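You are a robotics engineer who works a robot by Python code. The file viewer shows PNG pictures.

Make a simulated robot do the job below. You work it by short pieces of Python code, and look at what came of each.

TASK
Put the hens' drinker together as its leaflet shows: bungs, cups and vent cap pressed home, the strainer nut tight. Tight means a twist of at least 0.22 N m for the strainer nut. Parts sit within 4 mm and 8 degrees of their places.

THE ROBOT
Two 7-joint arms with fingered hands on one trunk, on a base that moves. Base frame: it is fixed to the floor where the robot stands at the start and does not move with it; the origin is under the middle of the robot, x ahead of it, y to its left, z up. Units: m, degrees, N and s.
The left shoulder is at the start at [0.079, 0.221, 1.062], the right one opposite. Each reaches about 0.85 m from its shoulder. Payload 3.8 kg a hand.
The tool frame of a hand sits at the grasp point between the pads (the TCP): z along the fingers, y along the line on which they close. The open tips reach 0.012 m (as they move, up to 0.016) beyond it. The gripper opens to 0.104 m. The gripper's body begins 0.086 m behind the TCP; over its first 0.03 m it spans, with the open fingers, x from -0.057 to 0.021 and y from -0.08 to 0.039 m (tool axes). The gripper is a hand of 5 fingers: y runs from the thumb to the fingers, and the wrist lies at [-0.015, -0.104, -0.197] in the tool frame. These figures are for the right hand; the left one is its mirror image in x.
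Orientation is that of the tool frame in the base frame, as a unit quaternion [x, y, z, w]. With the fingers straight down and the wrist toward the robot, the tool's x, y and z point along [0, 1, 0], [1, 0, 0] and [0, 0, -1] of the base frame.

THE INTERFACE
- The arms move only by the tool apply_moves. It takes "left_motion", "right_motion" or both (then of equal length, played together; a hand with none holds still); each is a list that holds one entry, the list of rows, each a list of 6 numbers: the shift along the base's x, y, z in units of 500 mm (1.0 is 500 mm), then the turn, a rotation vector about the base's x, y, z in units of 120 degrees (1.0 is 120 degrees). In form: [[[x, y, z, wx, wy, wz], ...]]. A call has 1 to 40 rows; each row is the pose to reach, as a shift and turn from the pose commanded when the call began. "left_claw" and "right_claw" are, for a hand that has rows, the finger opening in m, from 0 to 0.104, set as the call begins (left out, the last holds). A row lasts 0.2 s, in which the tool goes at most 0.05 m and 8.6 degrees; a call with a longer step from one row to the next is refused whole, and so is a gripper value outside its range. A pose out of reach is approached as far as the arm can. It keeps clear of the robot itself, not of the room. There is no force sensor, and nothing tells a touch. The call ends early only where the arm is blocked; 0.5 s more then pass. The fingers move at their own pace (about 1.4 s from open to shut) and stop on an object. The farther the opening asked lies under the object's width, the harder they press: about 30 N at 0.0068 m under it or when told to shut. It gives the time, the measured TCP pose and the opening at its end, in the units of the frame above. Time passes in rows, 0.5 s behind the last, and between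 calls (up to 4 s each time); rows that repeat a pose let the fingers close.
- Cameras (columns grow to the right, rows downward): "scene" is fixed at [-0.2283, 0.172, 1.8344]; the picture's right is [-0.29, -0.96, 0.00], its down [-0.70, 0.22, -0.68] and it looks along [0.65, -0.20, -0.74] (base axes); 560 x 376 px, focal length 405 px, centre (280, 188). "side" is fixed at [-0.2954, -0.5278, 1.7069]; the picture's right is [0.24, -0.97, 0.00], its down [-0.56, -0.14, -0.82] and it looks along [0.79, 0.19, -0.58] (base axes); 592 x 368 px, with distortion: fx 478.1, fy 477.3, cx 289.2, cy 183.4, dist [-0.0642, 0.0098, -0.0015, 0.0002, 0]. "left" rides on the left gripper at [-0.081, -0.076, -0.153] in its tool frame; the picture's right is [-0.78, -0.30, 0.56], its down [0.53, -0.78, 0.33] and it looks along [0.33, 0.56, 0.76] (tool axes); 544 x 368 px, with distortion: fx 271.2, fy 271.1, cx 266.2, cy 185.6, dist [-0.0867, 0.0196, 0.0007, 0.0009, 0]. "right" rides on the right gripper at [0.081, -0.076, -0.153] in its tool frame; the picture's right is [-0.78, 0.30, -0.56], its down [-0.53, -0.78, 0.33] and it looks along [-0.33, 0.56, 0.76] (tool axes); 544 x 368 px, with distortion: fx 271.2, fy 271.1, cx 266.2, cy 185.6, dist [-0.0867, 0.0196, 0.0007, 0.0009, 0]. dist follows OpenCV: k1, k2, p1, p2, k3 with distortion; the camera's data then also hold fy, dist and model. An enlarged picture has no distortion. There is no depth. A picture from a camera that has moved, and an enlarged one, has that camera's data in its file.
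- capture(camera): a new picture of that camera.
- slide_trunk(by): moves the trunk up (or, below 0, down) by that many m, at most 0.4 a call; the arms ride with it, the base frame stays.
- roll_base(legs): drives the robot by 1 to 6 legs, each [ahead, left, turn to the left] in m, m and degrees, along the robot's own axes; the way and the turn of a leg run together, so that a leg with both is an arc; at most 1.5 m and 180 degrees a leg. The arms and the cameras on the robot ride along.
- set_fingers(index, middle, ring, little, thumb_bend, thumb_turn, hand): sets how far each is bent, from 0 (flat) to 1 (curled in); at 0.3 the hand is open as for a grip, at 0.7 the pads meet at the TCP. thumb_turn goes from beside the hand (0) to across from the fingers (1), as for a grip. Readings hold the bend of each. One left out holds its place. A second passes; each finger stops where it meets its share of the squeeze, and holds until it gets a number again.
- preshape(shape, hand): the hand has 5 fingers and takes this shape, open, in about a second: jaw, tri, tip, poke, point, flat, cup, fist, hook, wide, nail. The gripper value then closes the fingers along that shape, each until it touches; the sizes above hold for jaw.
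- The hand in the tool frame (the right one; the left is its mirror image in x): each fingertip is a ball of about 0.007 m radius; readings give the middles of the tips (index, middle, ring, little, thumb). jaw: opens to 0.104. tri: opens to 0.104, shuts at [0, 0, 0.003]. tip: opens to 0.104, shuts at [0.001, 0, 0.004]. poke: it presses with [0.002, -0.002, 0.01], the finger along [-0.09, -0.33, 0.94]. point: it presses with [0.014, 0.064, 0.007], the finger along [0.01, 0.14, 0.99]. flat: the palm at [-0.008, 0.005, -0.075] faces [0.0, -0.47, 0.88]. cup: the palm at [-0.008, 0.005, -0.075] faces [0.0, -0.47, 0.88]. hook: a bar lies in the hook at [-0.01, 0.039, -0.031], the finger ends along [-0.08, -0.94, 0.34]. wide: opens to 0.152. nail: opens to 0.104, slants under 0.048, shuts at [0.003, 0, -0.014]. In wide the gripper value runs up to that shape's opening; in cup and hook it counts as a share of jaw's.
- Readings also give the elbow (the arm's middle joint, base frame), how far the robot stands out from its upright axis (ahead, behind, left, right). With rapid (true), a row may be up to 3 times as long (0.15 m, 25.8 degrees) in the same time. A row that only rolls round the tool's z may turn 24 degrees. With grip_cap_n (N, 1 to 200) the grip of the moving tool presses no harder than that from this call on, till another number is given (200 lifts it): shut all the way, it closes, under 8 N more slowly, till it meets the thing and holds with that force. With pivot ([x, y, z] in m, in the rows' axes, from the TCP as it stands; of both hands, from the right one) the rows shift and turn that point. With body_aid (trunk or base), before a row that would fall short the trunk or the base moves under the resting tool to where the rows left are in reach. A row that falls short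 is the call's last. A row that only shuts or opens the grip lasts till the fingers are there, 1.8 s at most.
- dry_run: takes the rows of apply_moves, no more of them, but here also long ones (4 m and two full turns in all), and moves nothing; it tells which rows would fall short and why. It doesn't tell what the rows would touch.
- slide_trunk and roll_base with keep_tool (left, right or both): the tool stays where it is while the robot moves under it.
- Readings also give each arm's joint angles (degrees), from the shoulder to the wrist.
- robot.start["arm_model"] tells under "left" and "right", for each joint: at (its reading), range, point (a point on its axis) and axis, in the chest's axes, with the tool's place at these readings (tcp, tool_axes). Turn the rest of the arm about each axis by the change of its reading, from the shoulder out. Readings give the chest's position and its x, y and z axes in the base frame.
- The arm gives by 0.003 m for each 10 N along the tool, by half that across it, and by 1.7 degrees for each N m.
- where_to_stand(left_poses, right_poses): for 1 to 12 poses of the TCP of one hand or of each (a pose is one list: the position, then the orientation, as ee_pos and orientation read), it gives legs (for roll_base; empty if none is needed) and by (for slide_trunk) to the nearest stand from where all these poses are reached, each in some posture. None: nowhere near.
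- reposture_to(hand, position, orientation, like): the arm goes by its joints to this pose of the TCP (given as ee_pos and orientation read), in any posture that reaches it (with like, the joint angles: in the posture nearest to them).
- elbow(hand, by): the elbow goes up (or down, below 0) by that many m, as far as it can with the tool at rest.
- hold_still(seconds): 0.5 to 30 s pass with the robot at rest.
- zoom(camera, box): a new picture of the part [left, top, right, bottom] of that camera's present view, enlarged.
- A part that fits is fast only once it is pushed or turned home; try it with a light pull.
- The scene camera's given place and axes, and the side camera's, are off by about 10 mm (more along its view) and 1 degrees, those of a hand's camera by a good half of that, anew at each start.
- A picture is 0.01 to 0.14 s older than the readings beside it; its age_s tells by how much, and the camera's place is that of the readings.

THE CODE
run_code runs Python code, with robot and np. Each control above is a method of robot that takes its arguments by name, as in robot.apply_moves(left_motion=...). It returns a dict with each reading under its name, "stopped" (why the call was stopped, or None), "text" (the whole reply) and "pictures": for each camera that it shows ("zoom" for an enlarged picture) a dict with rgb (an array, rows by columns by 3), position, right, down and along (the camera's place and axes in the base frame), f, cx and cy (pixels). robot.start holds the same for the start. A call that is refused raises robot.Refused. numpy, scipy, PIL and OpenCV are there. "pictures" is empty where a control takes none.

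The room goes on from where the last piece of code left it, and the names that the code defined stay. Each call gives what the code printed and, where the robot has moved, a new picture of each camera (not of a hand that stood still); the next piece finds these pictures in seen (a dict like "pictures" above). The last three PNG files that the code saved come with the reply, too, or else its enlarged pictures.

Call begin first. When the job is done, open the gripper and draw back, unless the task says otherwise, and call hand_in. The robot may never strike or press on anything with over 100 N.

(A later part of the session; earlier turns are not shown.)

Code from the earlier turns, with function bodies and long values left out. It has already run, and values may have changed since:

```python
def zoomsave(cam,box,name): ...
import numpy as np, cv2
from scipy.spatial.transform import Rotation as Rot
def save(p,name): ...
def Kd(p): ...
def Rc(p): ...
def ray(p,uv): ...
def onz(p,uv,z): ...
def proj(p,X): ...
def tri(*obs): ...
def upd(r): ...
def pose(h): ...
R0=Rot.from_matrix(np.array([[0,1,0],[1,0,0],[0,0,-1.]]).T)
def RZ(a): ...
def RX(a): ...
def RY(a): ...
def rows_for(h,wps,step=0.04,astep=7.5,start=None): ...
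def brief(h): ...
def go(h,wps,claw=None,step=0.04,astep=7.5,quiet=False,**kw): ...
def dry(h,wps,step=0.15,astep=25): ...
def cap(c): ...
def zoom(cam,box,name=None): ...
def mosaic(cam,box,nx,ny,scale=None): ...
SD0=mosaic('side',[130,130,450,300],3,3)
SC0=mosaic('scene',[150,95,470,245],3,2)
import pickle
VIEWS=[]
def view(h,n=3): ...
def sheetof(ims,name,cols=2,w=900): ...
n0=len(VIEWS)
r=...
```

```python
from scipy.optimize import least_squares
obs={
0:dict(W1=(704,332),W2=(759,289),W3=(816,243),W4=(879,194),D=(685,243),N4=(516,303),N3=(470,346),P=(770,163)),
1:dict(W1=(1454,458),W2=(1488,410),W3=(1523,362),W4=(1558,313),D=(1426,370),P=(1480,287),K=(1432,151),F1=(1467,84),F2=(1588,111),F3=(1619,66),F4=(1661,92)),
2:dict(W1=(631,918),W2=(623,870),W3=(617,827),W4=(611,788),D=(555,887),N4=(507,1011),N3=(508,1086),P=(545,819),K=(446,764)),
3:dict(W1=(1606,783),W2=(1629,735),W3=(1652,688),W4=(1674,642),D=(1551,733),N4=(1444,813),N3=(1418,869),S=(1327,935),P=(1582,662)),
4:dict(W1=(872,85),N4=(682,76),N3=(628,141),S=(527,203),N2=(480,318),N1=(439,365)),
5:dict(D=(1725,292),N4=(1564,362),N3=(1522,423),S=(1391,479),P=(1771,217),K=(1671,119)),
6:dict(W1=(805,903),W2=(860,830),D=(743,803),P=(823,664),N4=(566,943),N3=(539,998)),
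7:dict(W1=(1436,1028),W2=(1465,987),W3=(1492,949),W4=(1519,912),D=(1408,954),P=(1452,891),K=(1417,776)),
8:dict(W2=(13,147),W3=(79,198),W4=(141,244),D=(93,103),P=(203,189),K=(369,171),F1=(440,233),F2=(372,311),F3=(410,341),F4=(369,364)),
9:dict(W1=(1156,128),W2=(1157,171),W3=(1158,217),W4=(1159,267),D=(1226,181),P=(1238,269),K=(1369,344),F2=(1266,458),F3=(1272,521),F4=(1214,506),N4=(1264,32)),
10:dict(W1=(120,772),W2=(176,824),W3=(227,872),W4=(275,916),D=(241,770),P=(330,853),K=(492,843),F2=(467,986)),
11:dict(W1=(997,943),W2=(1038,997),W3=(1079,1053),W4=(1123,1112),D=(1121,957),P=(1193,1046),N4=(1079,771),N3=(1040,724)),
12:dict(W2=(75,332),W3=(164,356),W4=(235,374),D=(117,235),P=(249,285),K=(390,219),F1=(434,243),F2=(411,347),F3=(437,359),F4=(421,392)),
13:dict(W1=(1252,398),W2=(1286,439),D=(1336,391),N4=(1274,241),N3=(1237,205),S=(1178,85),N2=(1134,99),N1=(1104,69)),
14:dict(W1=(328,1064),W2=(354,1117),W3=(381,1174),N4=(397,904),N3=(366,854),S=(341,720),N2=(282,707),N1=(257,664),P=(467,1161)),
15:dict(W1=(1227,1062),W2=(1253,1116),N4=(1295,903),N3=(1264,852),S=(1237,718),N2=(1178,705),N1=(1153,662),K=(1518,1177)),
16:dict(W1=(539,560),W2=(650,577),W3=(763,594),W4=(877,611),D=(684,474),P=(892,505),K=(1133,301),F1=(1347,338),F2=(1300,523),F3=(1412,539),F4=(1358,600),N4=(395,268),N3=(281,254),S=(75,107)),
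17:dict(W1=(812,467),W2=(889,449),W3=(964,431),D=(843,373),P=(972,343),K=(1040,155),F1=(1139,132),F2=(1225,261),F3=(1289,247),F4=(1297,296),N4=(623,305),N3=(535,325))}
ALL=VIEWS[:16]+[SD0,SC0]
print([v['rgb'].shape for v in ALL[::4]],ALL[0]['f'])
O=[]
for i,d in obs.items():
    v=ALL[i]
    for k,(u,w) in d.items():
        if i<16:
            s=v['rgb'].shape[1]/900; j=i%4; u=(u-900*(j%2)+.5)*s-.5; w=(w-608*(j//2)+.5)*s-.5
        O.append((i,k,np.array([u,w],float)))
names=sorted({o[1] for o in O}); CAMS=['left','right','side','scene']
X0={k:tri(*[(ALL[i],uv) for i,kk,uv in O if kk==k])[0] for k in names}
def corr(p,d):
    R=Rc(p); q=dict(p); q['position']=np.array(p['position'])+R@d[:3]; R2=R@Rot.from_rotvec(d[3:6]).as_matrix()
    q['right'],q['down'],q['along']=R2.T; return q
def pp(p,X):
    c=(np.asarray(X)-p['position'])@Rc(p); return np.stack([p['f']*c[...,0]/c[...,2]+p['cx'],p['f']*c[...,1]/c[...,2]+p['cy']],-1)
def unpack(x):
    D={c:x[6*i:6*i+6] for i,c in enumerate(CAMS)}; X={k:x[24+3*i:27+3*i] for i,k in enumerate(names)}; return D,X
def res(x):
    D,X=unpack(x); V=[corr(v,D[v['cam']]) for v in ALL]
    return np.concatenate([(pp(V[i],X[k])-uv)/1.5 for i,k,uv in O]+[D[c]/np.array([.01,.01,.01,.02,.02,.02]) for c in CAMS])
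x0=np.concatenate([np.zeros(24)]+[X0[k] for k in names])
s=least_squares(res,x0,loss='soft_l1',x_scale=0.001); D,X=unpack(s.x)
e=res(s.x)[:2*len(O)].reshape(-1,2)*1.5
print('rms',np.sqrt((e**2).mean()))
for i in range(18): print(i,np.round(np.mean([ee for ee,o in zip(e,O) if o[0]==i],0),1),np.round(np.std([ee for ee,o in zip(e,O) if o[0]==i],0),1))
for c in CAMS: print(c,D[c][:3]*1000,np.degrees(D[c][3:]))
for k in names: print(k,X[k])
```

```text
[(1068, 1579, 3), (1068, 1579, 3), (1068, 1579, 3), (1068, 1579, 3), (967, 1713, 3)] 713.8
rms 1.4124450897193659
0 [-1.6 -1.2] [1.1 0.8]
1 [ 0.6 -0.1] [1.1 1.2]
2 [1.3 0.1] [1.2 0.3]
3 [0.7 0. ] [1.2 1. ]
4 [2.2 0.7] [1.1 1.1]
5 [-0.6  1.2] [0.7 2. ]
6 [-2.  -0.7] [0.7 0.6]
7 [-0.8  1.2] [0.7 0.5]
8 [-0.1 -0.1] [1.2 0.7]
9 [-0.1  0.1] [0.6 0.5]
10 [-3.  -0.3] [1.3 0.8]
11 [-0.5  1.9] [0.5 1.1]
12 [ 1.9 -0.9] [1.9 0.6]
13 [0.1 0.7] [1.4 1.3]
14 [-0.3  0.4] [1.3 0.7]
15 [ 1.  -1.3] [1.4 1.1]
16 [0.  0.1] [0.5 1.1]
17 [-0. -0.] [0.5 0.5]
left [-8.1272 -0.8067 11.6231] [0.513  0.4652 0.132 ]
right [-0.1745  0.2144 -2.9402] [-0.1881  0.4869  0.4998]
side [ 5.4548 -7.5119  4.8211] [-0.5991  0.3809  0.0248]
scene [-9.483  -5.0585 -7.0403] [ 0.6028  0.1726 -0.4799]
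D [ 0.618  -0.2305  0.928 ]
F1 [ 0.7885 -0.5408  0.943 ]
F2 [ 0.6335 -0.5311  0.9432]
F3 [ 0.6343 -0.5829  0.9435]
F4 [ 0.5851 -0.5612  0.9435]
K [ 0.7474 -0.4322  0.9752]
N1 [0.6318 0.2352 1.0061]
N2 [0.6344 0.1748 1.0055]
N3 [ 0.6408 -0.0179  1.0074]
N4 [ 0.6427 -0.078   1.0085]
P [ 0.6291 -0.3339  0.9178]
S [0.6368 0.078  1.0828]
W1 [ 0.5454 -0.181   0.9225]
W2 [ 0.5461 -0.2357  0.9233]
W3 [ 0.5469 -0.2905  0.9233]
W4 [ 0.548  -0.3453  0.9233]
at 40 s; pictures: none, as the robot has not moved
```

```python
from scipy.ndimage import map_coordinates, gaussian_filter
def circ(c,r,n=48,axis=None):
    a=np.linspace(0,2*np.pi,n,endpoint=False)
    if axis is None: u,v=np.array([1.,0,0]),np.array([0,1.,0])
    else:
        ax=np.array(axis,float); ax/=np.linalg.norm(ax); u=np.cross(ax,[0,0,1.] if abs(ax[2])<.9 else [0,1.,0]); u/=np.linalg.norm(u); v=np.cross(ax,u)
    return np.array(c)+r*(np.outer(np.cos(a),u)+np.outer(np.sin(a),v))
def crop(p,X,half,out=360):
    uv=pp(p,X); d=(np.array(X)-p['position'])@np.array(p['along']); h=half*p['f']/d; s=out/(2*h)
    M=np.array([[s,0,out/2-s*uv[0]],[0,s,out/2-s*uv[1]]])
    q=dict(p); q.update(rgb=cv2.warpAffine(p['rgb'],M,(out,out),flags=cv2.INTER_CUBIC),f=p['f']*s,cx=s*p['cx']+M[0,2],cy=s*p['cy']+M[1,2]); return q
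def draw(p,curves,col=(0,255,255),dots=True):
    im=np.ascontiguousarray(p['rgb'].copy())
    for C in curves:
        uv=pp(p,np.atleast_2d(C))
        for u in uv:
            if np.all(np.abs(u)<1e4): cv2.circle(im,(int(round(u[0]*16)),int(round(u[1]*16))),10,col,-1,cv2.LINE_AA,4)
    q=dict(p);q['rgb']=im;return q
from scipy.sparse import lil_matrix
def corrT(p,e):
    # noise of the tool reading: shift and turn about the TCP
    R=Rot.from_rotvec(e[3:]).as_matrix(); q=dict(p); q['position']=p['tcp']+e[:3]+R@(np.array(p['position'])-p['tcp'])
    for k in ('right','down','along'): q[k]=R@np.array(p[k])
    return q
def BA(ALL,O,names,X,D,sp=0.0005,sr=0.1,spx=0.8):
    nv=len(ALL);nn=len(names)
    def un(x):
        D={c:x[6*i:6*i+6] for i,c in enumerate(CAMS)}; X={k:x[24+3*i:27+3*i] for i,k in enumerate(names)}
        E=x[24+3*nn:].reshape(nv,6); return D,X,E
    def cams(D,E): return [corr(corrT(v,E[i]) if 'tcp' in v else v,D[v['cam']]) for i,v in enumerate(ALL)]
    def res(x):
        D,X,E=un(x);V=cams(D,E)
        return np.concatenate([(pp(V[i],X[k])-uv)/spx for i,k,uv in O]+[D[c]/np.array([.01,.01,.01,.02,.02,.02]) for c in CAMS]+[(E/np.array([sp]*3+[np.radians(sr)]*3)).ravel()])
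    x0=np.concatenate([D[c] for c in CAMS]+[X[k] for k in names]+[np.zeros(6*nv)])
    s=least_squares(res,x0,loss='soft_l1',x_scale=0.001,max_nfev=30); D,X,E=un(s.x)
    e=res(s.x)[:2*len(O)].reshape(-1,2)*spx
    sd_=np.sqrt(np.diag(np.linalg.inv(s.jac.T@s.jac)))
    print('rms',np.sqrt((e**2).mean()),'E rms mm',E[:,:3].std(0)*1000,'deg',np.degrees(E[:,3:].std(0)))
    for i,c in enumerate(CAMS): print(c,D[c][:3]*1000,np.degrees(D[c][3:]),'+-',sd_[6*i:6*i+3]*1000)
    return D,X,E,cams(D,E),e
D,X,E,V,e=BA(ALL,O,names,X,D)
for k in names: print(k,X[k])
ims=[]
for k,hs in [('W2',0.02),('F2',0.025),('N4',0.025),('D',0.02)]:
    for i in [1,2,9,11,16]:
        ims.append(draw(crop(V[i],X[k],hs),[X[k]]))
sheetof(ims,'a.png',5,360)
```

```text
rms 0.8068047503751558 E rms mm [0.3199 0.2899 0.3706] deg [0.0496 0.0614 0.0645]
left [-8.0696 -0.1932 11.5099] [0.4936 0.4019 0.1345] +- [1.1168 1.1911 0.8177]
right [ 0.2009  0.3339 -2.6699] [-0.1523  0.3931  0.5449] +- [1.1832 1.2066 0.8407]
side [  4.7448 -10.9367   3.3373] [-0.7673  0.3996  0.0295] +- [3.6815 5.6348 1.8762]
scene [-14.0751  -7.0352  -7.2216] [ 0.4901  0.3427 -0.5274] +- [5.1236 5.0001 3.6867]
D [ 0.6187 -0.2299  0.927 ]
F1 [ 0.7892 -0.541   0.9423]
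F2 [ 0.6334 -0.531   0.943 ]
F3 [ 0.6344 -0.5829  0.9433]
F4 [ 0.5852 -0.5613  0.9433]
K [ 0.7486 -0.432   0.9739]
N1 [0.6317 0.235  1.0069]
N2 [0.6342 0.1749 1.0059]
N3 [ 0.6409 -0.0171  1.0072]
N4 [ 0.6427 -0.0774  1.0082]
P [ 0.6299 -0.3335  0.9165]
S [0.6371 0.0787 1.0825]
W1 [ 0.5453 -0.1802  0.9223]
W2 [ 0.5464 -0.2351  0.9225]
W3 [ 0.5472 -0.2899  0.9224]
W4 [ 0.5482 -0.3451  0.9224]
at 40 s; pictures: a.png
```

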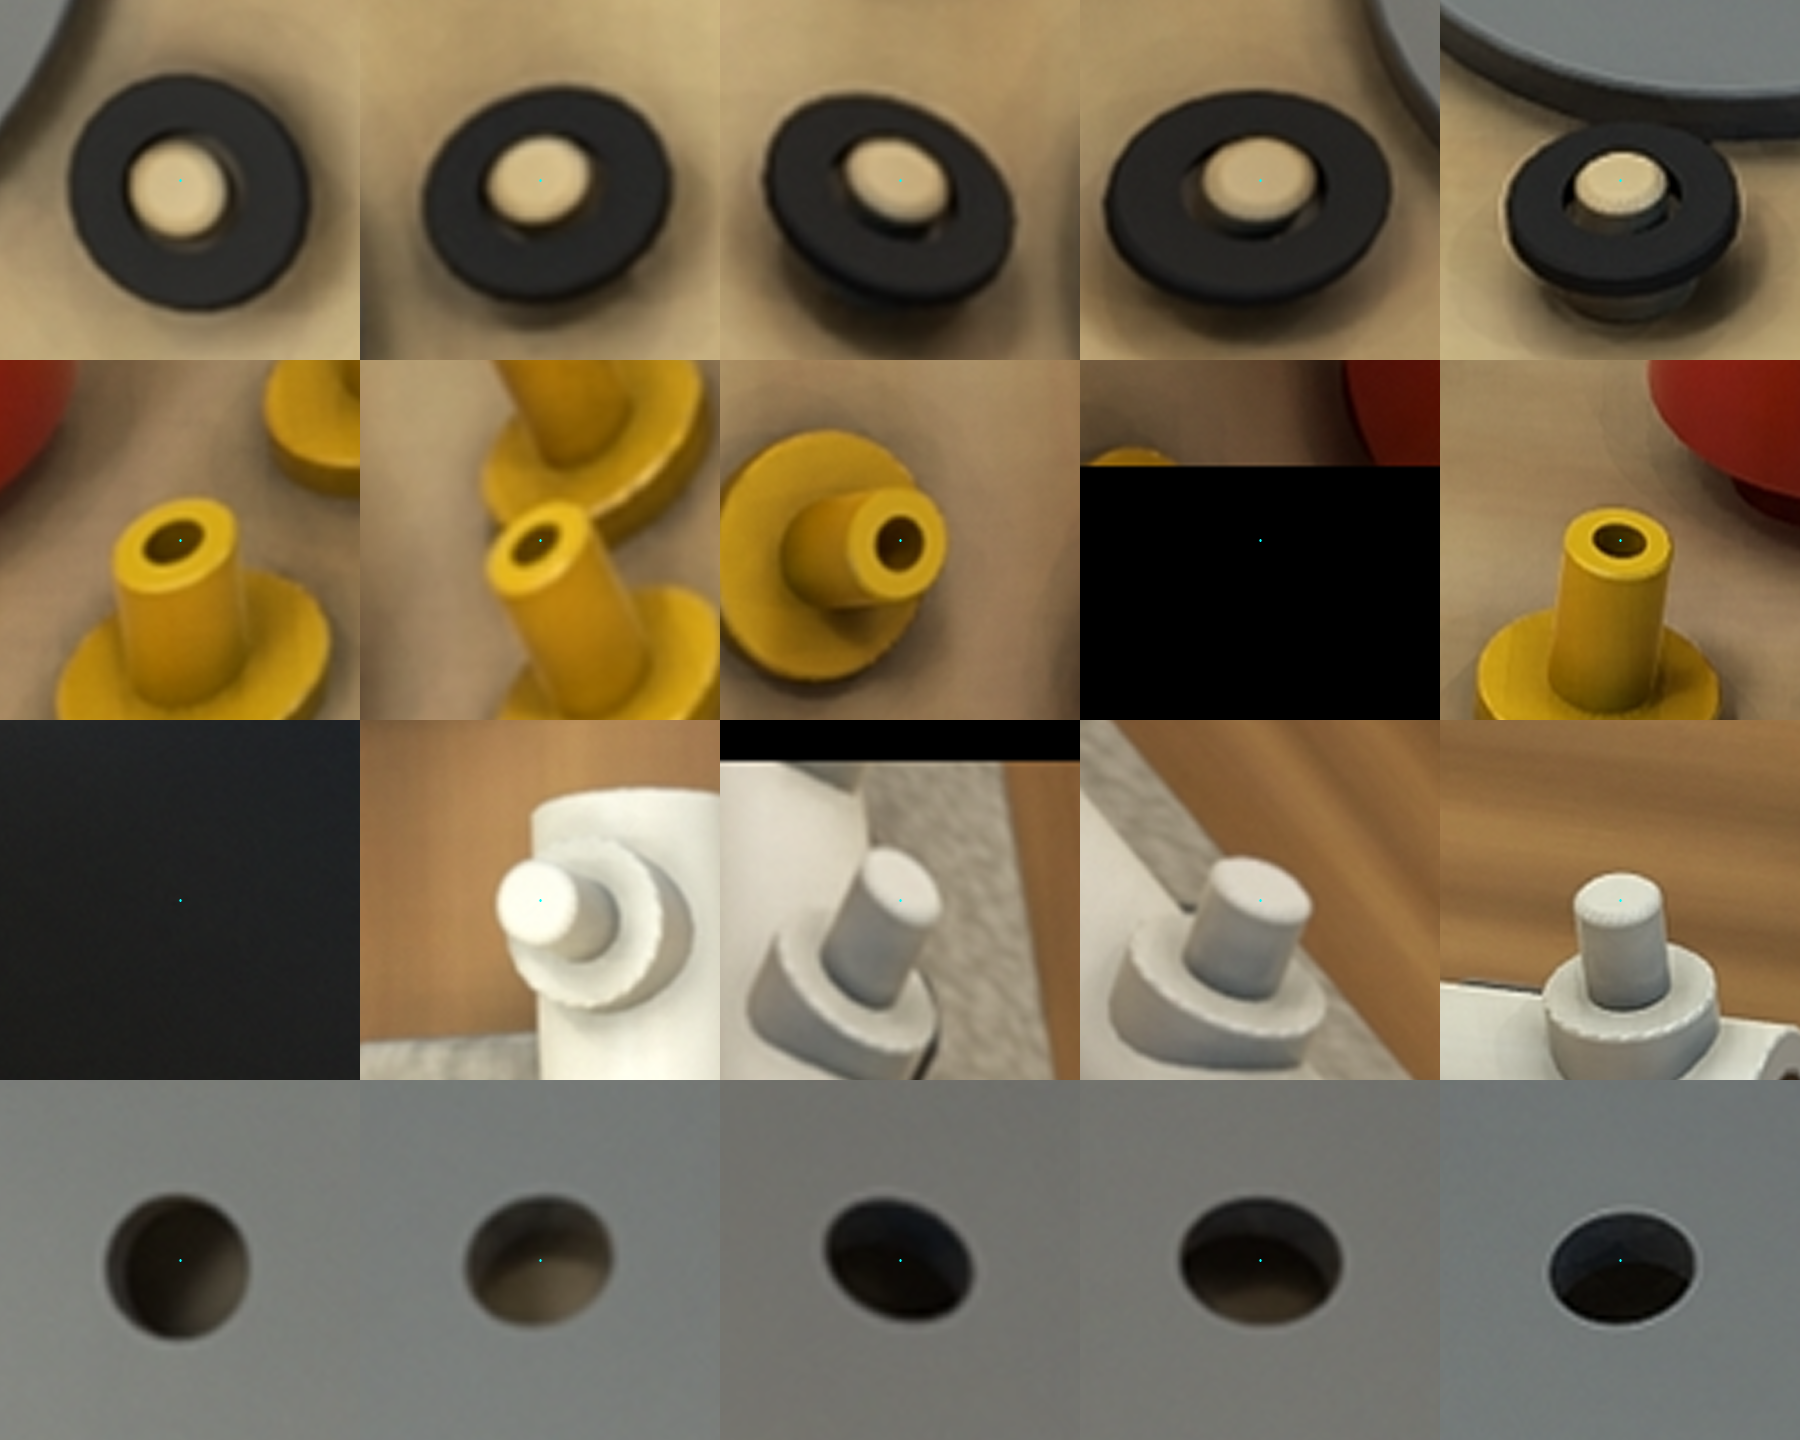

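```python
for k,a,b in [('C1',(916,337),(916,226)),('C2',(1047,470),(1076,285)),('C3',(1366,438),(1217,195)),('C4',(1500,344),(1230,107)),('T',(726,142),(769,134)),('BW',(1496,485),(1277,196)),('ST',(1553,452),(1403,167))]:
    X[k],er=tri((V[16],a),(V[17],b)); print(k,X[k],er)
s=1579/900
X['VC'],er=tri((V[16],(1459,686)),(V[8],(382*s,424*s)),(V[9],((1166-900)*s,585*s))); print(X['VC'],er)
def edges(p,C,ctr,w,sign=0,n_s=None,chan=None,minq=4):
    uv=pp(p,C); t=np.roll(uv,-1,0)-np.roll(uv,1,0); t/=np.linalg.norm(t,axis=1)[:,None]; nrm=np.c_[t[:,1],-t[:,0]]
    c=pp(p,ctr); nrm*=np.sign(((uv-c)*nrm).sum(1))[:,None]
    ss=np.arange(-w-1,w+1.01,0.25); P=uv[:,None]+nrm[:,None]*ss[None,:,None]
    H,W=p['rgb'].shape[:2]; ok=(P[...,0].min(1)>2)&(P[...,0].max(1)<W-3)&(P[...,1].min(1)>2)&(P[...,1].max(1)<H-3)
    if 'sm' not in p: p['sm']=cv2.GaussianBlur(p['rgb'].astype(np.float32),(0,0),0.8)
    I=np.stack([map_coordinates(p['sm'][...,j],[P[...,1],P[...,0]],order=1) for j in range(3)],-1)
    ok&=I.sum(-1).min(1)>3
    G=(I[:,4:]-I[:,:-4]); s2=ss[2:-2]
    if sign==0: g=np.linalg.norm(G,axis=-1)/1.7
    else: g=sign*(G@(np.ones(3)/3 if chan is None else np.array(chan,float)))
    j=g.argmax(1); ok&=(j>0)&(j<len(s2)-1)&(g.max(1)>minq)
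    off=np.zeros(len(j))
    for i in range(len(j)):
        lo,hi=max(0,j[i]-4),min(len(s2),j[i]+5); ww=np.clip(g[i,lo:hi]-0.6*g[i,j[i]],0,None); off[i]=(ww*s2[lo:hi]).sum()/max(ww.sum(),1e-9)
    return ok,uv+nrm*off[:,None],nrm
CIR={}
for k in ['W1','W2','W3','W4']: CIR[k]=[*X[k],0.0053,-1]
CIR['D']=[*X['D'],0.0081,1]
for k in ['F1','F2','F3','F4']: CIR[k]=[*X[k],0.0035,1]
for k in ['C1','C2','C3','C4']: CIR[k]=[*X[k],0.0252,1]
CIR['T']=[*X['T'],0.0585,1]
ims=[]
for k,hs in [('C2',0.04),('T',0.08),('D',0.07)]:
    for i in [0,2,9,11,16]:
        c=CIR[k]; ims.append(draw(crop(V[i],X[k],hs),[circ(c[:3],c[3])]+([circ(c[:3],0.05)] if k=='D' else [])))
sheetof(ims,'a.png',5,360)
```

```text
C1 [ 0.723  -0.3248  0.9518] [0.0001 0.0001]
C2 [ 0.6319 -0.4089  0.9523] [0.0004 0.0004]
C3 [ 0.6958 -0.5563  0.9501] [0.0005 0.0005]
C4 [ 0.788  -0.6178  0.9518] [0.0004 0.0004]
T [ 0.7543 -0.2165  1.0351] [0.0001 0.0001]
BW [ 0.7095 -0.6226  0.9227] [0.0001 0.0001]
ST [ 0.6101 -0.6344  1.0247] [0.0002 0.0002]
[ 0.55   -0.6088  0.9332] [0.0008 0.001  0.0005]
at 40 s; pictures: a.png
```

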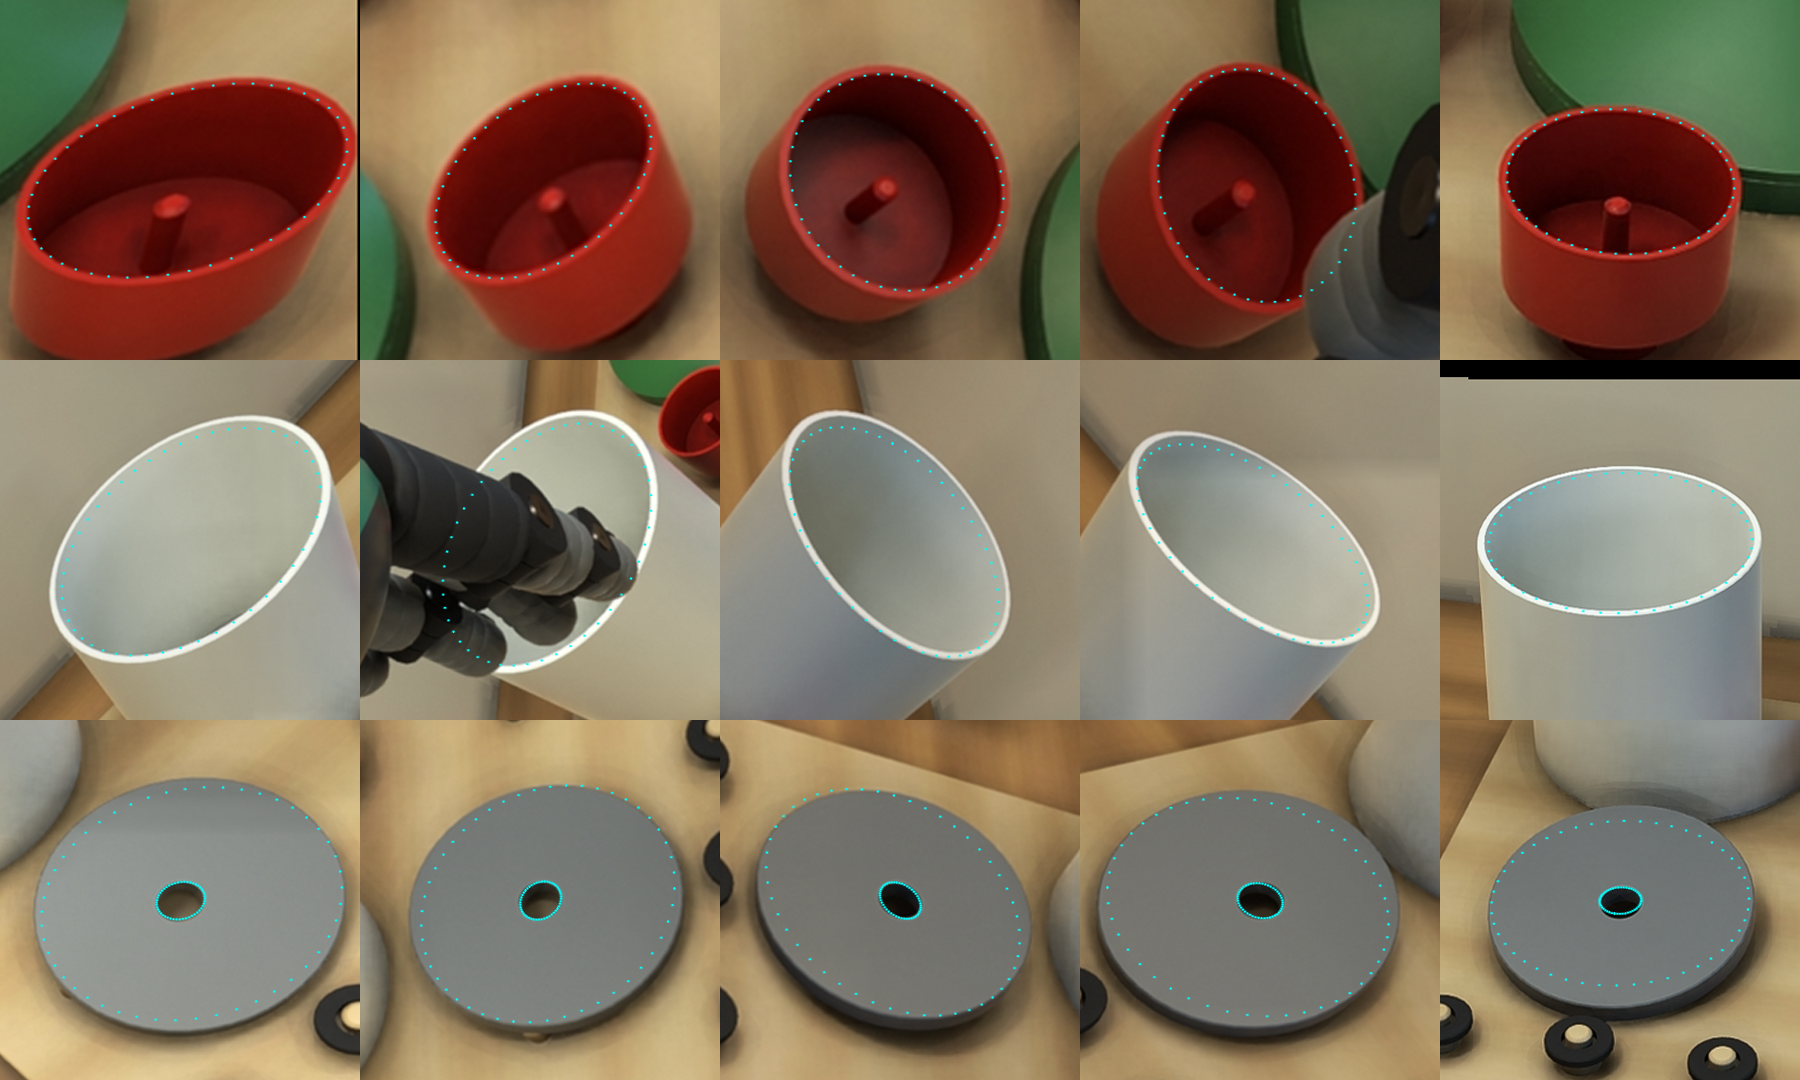

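```python
def axis_of(c): return np.array([c[4],c[5],1.])/np.linalg.norm([c[4],c[5],1.])
def circ2(c,n=40):
    a=np.linspace(0,2*np.pi,n,endpoint=False); ax=axis_of(c); u=np.cross([0,1.,0],ax);u/=np.linalg.norm(u);v=np.cross(ax,u)
    return np.array(c[:3])+c[3]*(np.outer(np.cos(a),u)+np.outer(np.sin(a),v))
CC={k:np.array(v[:4]+[0,0]) for k,v in CIR.items()}; SG={k:v[4] for k,v in CIR.items()}
CC['T'][2]+=0.001; CC['T'][3]=0.0595
CC['BW']=np.array([*X['BW'],0.007,0,0]);SG['BW']=-1
CH={k:([1,0,0] if k[0]=='C' else None) for k in CC}
hm={}
for h,idx in (('left',range(8)),('right',range(8,15))):
    st=np.stack([cv2.GaussianBlur(ALL[i]['rgb'],(0,0),2).astype(np.float32) for i in idx])
    red=(st[...,0]-st[...,2]>28)&(st[...,0]>st[...,1])
    m=(red.sum(0)==0)&(st.mean(-1).max(0)<190)|((st[...,1]-st[...,0]>15).sum(0)>4)
    hm[h]=cv2.dilate(cv2.morphologyEx(m.astype(np.uint8),cv2.MORPH_OPEN,np.ones((9,9))),np.ones((25,25)))
sheetof([np.dstack([hm[h]*255]*3) for h in hm],'b.png',2,500)
def collect(V,w):
    ED=[]
    for i,p in enumerate(V):
        for k,c in CC.items():
            if (c[:3]-p['position'])@p['along']<0.05: continue
            ok,P,N=edges(p,circ2(c),c[:3],w*(1.6 if i>=16 else 1),SG[k],chan=CH[k],minq=3.5)
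            if p['cam'] in hm:
                m=hm[p['cam']]; ok&=m[np.clip(P[:,1].astype(int),0,m.shape[0]-1),np.clip(P[:,0].astype(int),0,m.shape[1]-1)]==0
            if ok.mean()>0.7: ED.append((i,k,np.where(ok)[0],P[ok],N[ok]))
    return ED
def EBA(ED,O2,D,X,E,sp=0.0004,sr=0.07):
    ck=list(CC); pk=sorted({o[1] for o in O2}); nv=len(ALL); a=24; b=a+6*len(ck); c_=b+3*len(pk)
    def un(x): return {c:x[6*i:6*i+6] for i,c in enumerate(CAMS)},{k:x[a+6*i:a+6*i+6] for i,k in enumerate(ck)},{k:x[b+3*i:b+3*i+3] for i,k in enumerate(pk)},x[c_:].reshape(nv,6)
    def cams(D,E): return [corr(corrT(v,E[i]) if 'tcp' in v else v,D[v['cam']]) for i,v in enumerate(ALL)]
    def res(x):
        D,C,P_,E=un(x);V=cams(D,E); CP={k:circ2(c) for k,c in C.items()}
        return np.concatenate([((pp(V[i],CP[k][idx])-P)*N).sum(1)/(0.9 if i<16 else 1.2) for i,k,idx,P,N in ED]+[(pp(V[i],P_[k])-uv)/1.5 for i,k,uv in O2]+[D[c]/np.array([.01,.01,.01,.02,.02,.02]) for c in CAMS]+[(E/np.array([sp]*3+[np.radians(sr)]*3)).ravel()]+[C[k][4:]/(0.2 if k=='D' else 0.002) for k in ck])
    x0=np.concatenate([D[c] for c in CAMS]+[CC[k] for k in ck]+[X[k] for k in pk]+[E.ravel()])
    s=least_squares(res,x0,loss='soft_l1',f_scale=0.7,x_scale=0.001,max_nfev=8); D,C,P_,E=un(s.x); CC.update(C); X.update(P_)
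    n=sum(len(e[2]) for e in ED); r=res(s.x)[:n]; sd_=np.sqrt(np.diag(np.linalg.inv(s.jac.T@s.jac)))
    print(len(ED),'med',np.median(abs(r)),'E',E[:16,:3].std(0)*1000,np.degrees(E[:16,3:].std(0)))
    for i,c in enumerate(CAMS): print(c,D[c][:3]*1000,np.degrees(D[c][3:]),'+-',sd_[6*i:6*i+3]*1000)
    return D,E,cams(D,E)
O2=[o for o in O if o[1] in ('N1','N2','N3','N4','S','K','P')]
for w in (3,2):
    ED=collect(V,w); D,E,V=EBA(ED,O2,D,X,E)
for k,c in CC.items(): print(k,c)
for k in ('N1','N2','N3','N4','S','K','P'): print(k,X[k])
```

```text
149 med 0.2112437246966937 E [0.4202 0.405  0.4024] [0.055  0.0643 0.0632]
left [-7.7848 -0.1086 12.131 ] [0.5209 0.4609 0.176 ] +- [0.8165 0.7621 0.7   ]
right [ 0.1697  0.3728 -1.4323] [-0.1383  0.2899  0.5358] +- [0.8243 0.8467 0.7463]
side [  4.6085 -10.6927   3.1415] [-0.7466  0.401   0.0423] +- [1.8789 1.8466 1.5855]
scene [-13.9975  -6.9304  -7.2632] [ 0.493   0.3305 -0.5038] +- [1.947  1.9862 1.9418]
159 med 0.12600868350673716 E [0.5182 0.4127 0.568 ] [0.0632 0.051  0.0425]
left [-7.7017 -0.2304 12.073 ] [0.6579 0.4977 0.2467] +- [0.7075 0.7706 0.6245]
right [ 1.4863  1.599  -1.4397] [-0.0715  0.1667  0.6529] +- [0.7568 0.6875 0.7119]
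side [7.523  0.9792 2.4407] [-0.1866  0.2938  0.1052] +- [1.6902 1.6246 1.5159]
scene [ -6.1695  -0.058  -10.3778] [ 0.8387  0.0026 -0.2752] +- [1.7529 1.7814 1.8355]
W1 [ 0.5449 -0.1807  0.9228  0.0049 -0.     -0.    ]
W2 [ 0.5458 -0.2357  0.9229  0.005  -0.0001 -0.0002]
W3 [ 0.5467 -0.2907  0.9229  0.005  -0.0002  0.0001]
W4 [ 0.5476 -0.3457  0.9229  0.005  -0.      0.0002]
D [ 0.618  -0.2307  0.9273  0.0079 -0.3266 -0.0002]
F1 [ 0.7878 -0.5417  0.9437  0.0034 -0.0001 -0.    ]
F2 [ 0.6327 -0.5314  0.9432  0.0035 -0.0001 -0.0001]
F3 [ 0.6335 -0.5833  0.9432  0.0035 -0.     -0.    ]
F4 [ 0.5845 -0.5618  0.9431  0.0036 -0.0001 -0.0002]
C1 [ 0.7226 -0.3251  0.9534  0.0249  0.0004 -0.0015]
C2 [ 0.6306 -0.4094  0.9532  0.0249  0.      0.0004]
C3 [ 0.6943 -0.5571  0.9534  0.0248 -0.0009 -0.001 ]
C4 [ 0.7876 -0.619   0.9537  0.0248 -0.0004 -0.0008]
T [ 0.7523 -0.2173  1.0393  0.0598  0.0013  0.0004]
BW [ 0.7089 -0.6228  0.9237  0.0069 -0.0005 -0.    ]
N1 [0.631  0.2342 1.0074]
N2 [0.6334 0.1735 1.0069]
N3 [ 0.6401 -0.018   1.0079]
N4 [ 0.6423 -0.0783  1.0085]
S [0.6365 0.0778 1.0827]
K [ 0.747  -0.4325  0.9747]
P [ 0.6291 -0.3342  0.917 ]
at 40 s; pictures: b.png
```

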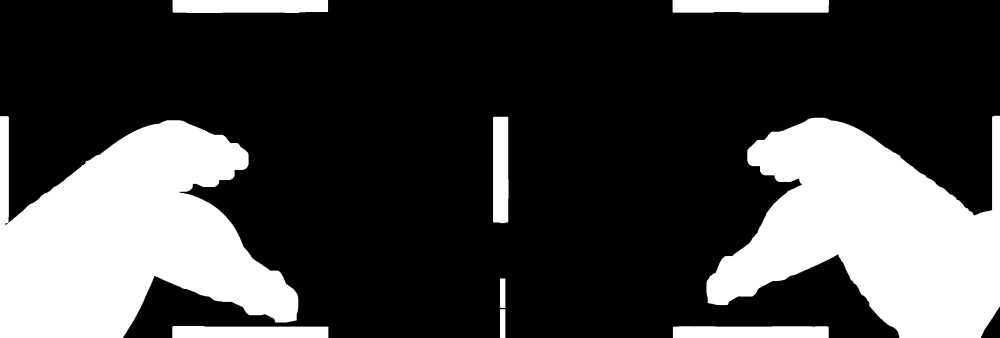

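```python
for w in (2,2):
    ED=collect(V,w); D,E,V=EBA(ED,O2,D,X,E)
for k,c in CC.items(): print(k,c)
for k in ('N1','N2','N3','N4','S','K','P'): print(k,X[k])
ims=[]
for i in [0,2,3,4,5,6,7,8,9,10,11,12,16,17,13]:
    c=CC['D'].copy(); c2=c.copy(); c2[3]=0.053; ims.append(draw(crop(V[i],c[:3],0.07),[circ2(c),circ2(c2)]))
sheetof(ims,'a.png',5,360)
```

```text
159 med 0.10927062996974676 E [0.4636 0.3755 0.48  ] [0.0587 0.0459 0.0466]
left [-8.1126 -0.3877 12.3215] [0.618  0.5295 0.2122] +- [0.7667 0.7358 0.6435]
right [ 1.6951  0.7599 -1.405 ] [-0.1163  0.1413  0.6153] +- [0.7599 0.6871 0.7072]
side [ 5.7584 -3.2301  3.2138] [-0.3664  0.3603  0.0785] +- [1.6936 1.5531 1.4006]
scene [-8.335  -2.3293 -9.0674] [ 0.7474  0.0932 -0.3372] +- [1.7779 1.7294 1.7394]
159 med 0.1084273658205894 E [0.4633 0.3748 0.4801] [0.0586 0.0462 0.0467]
left [-8.1016 -0.3762 12.3328] [0.6184 0.5292 0.2118] +- [0.7667 0.7343 0.6448]
right [ 1.6866  0.7521 -1.3937] [-0.1172  0.1414  0.6146] +- [0.7604 0.687  0.7064]
side [ 5.7379 -3.2301  3.2572] [-0.3668  0.361   0.0792] +- [1.6916 1.5546 1.3997]
scene [-8.3379 -2.3181 -9.0291] [ 0.7476  0.0934 -0.3372] +- [1.7768 1.7308 1.7392]
W1 [ 0.5451 -0.1805  0.9233  0.0049 -0.     -0.0001]
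W2 [ 0.546  -0.2354  0.9233  0.005  -0.0001 -0.0001]
W3 [ 0.5469 -0.2904  0.9234  0.005  -0.0001  0.0002]
W4 [ 0.5478 -0.3453  0.9234  0.005  -0.      0.0002]
D [ 0.6182 -0.2304  0.9277  0.008  -0.1883 -0.0003]
F1 [ 0.788  -0.5413  0.9438  0.0035 -0.     -0.    ]
F2 [ 0.633  -0.5309  0.9437  0.0035 -0.0001 -0.0001]
F3 [ 0.6338 -0.5828  0.9437  0.0035 -0.     -0.    ]
F4 [ 0.5848 -0.5613  0.9437  0.0036 -0.0001 -0.0001]
C1 [ 0.7227 -0.3247  0.9536  0.0248  0.0003 -0.0014]
C2 [ 0.6308 -0.4089  0.9537  0.0249  0.0001  0.0004]
C3 [ 0.6945 -0.5566  0.9538  0.0248 -0.0008 -0.0009]
C4 [ 0.7879 -0.6186  0.9539  0.0248 -0.0001 -0.0005]
T [ 0.7526 -0.2169  1.0394  0.0598  0.0011  0.0007]
BW [ 0.7091 -0.6224  0.9241  0.0069 -0.0005 -0.0001]
N1 [0.6309 0.2337 1.0078]
N2 [0.6336 0.1738 1.0067]
N3 [ 0.6403 -0.0178  1.008 ]
N4 [ 0.6424 -0.0781  1.0087]
S [0.6367 0.0779 1.0828]
K [ 0.7473 -0.4321  0.9749]
P [ 0.6292 -0.3338  0.9174]
at 40 s; pictures: a.png
```

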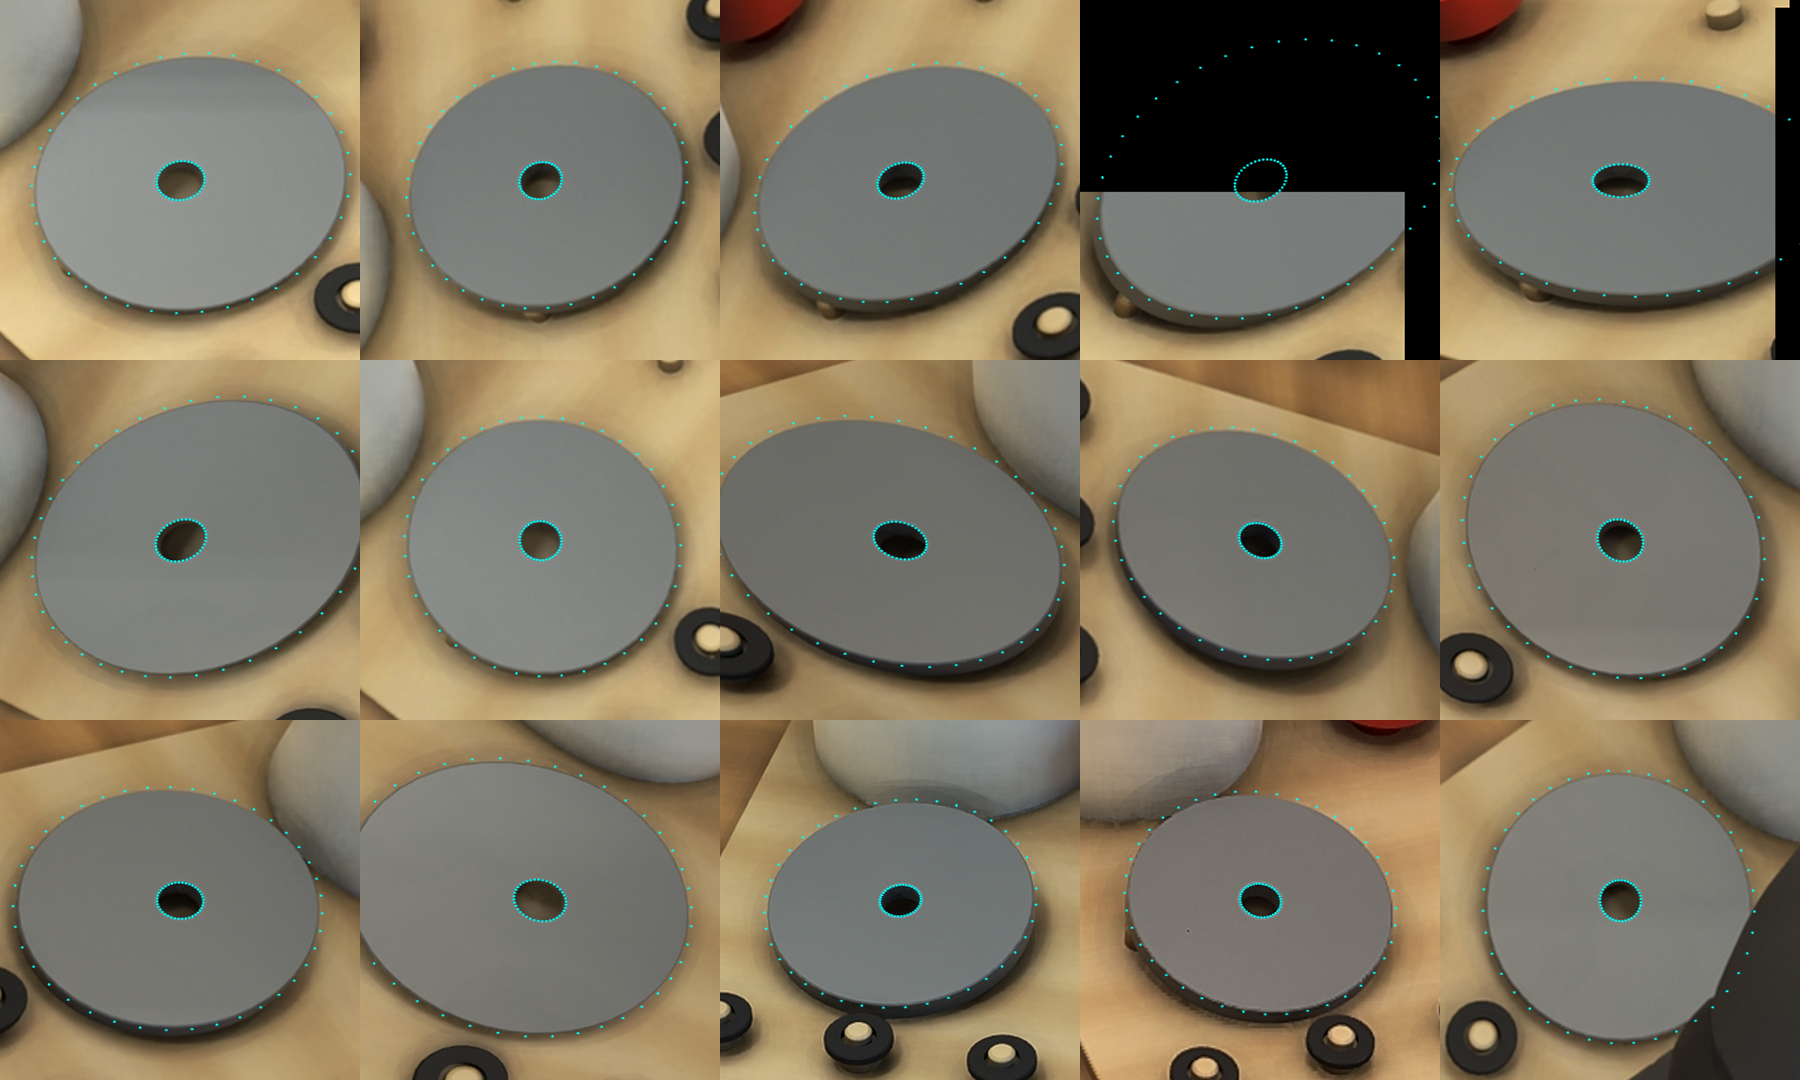

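```python
def plane_img(p,o,u,v,ur,vr,ppm=6,grid=5,lab=10,gain=1.0):
    # picture of the plane o+a*u+b*v, a in ur, b in vr (mm); b upward
    o=np.array(o,float);u=np.array(u,float);v=np.array(v,float)
    a=np.arange(ur[0],ur[1],1/ppm);b=np.arange(vr[1],vr[0],-1/ppm)
    P=o+a[None,:,None]*u/1000+b[:,None,None]*v/1000; uv=pp(p,P).astype(np.float32)
    im=cv2.remap(p['rgb'],uv[...,0],uv[...,1],cv2.INTER_CUBIC)
    if gain!=1: im=(255*(im/255.)**(1/gain)).astype(np.uint8)
    if grid:
        for A in range(int(np.ceil(ur[0]/grid))*grid,int(ur[1]),grid):
            for B in range(int(np.ceil(vr[0]/grid))*grid,int(vr[1]),grid):
                x=int(round((A-ur[0])*ppm));y=int(round((vr[1]-B)*ppm))
                cv2.circle(im,(x,y),1,(0,255,255) if (A==0 or B==0) else (255,0,255),-1)
        for A in range(int(np.ceil(ur[0]/lab))*lab,int(ur[1]),lab): cv2.putText(im,str(A),(int((A-ur[0])*ppm)-8,im.shape[0]-4),0,0.4,(255,255,255),1,cv2.LINE_AA)
        for B in range(int(np.ceil(vr[0]/lab))*lab,int(vr[1]),lab): cv2.putText(im,str(B),(2,int((vr[1]-B)*ppm)+4),0,0.4,(255,255,255),1,cv2.LINE_AA)
    return im
def side_img(p,o,ur,vr,ppm=6,**k):
    d=np.array(o)-p['position']; d[2]=0; d/=np.linalg.norm(d); u=np.array([d[1],-d[0],0])
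    return plane_img(p,o,u,[0,0,1.],ur,vr,ppm,**k)
def hcat(ims,name=None):
    h=max(i.shape[0] for i in ims); out=np.hstack([np.pad(i,((0,h-i.shape[0]),(0,4),(0,0))) for i in ims])
    if name: save(out,name)
    return out
def vcat(ims,name=None):
    w=max(i.shape[1] for i in ims); out=np.vstack([np.pad(i,((0,4),(0,w-i.shape[1]),(0,0))) for i in ims])
    if name: save(out,name)
    return out
def xy0(k,z=0.91): 
    c=CC[k] if k in CC else X[k]; return [c[0],c[1],z]
p=V[16]
r1=hcat([side_img(p,xy0('C2'),(-35,35),(-20,70)),side_img(p,xy0('F2'),(-25,25),(-20,70)),side_img(p,xy0('W2'),(-25,25),(-20,70),gain=1.5),side_img(p,xy0('BW'),(-30,30),(-20,70),gain=1.5),side_img(p,xy0('VC'),(-25,25),(-20,70))])
r2=hcat([side_img(p,xy0('ST'),(-30,30),(-20,130),5),side_img(p,xy0('T'),(-70,70),(-50,170),3.5),side_img(p,xy0('K'),(-75,75),(-50,80),5)])
vcat([r1,r2],'a.png')
hcat([side_img(V[11],xy0('N4',1.0),(-30,30),(-50,30),8),side_img(V[16],xy0('N4',1.0),(-30,30),(-50,30),8),side_img(V[14],xy0('S',1.0),(-30,30),(-30,100),6),side_img(V[13],xy0('S',1.0),(-30,30),(-30,100),6)],'b.png')
```

```text
at 40 s; pictures: a.png, b.png
```

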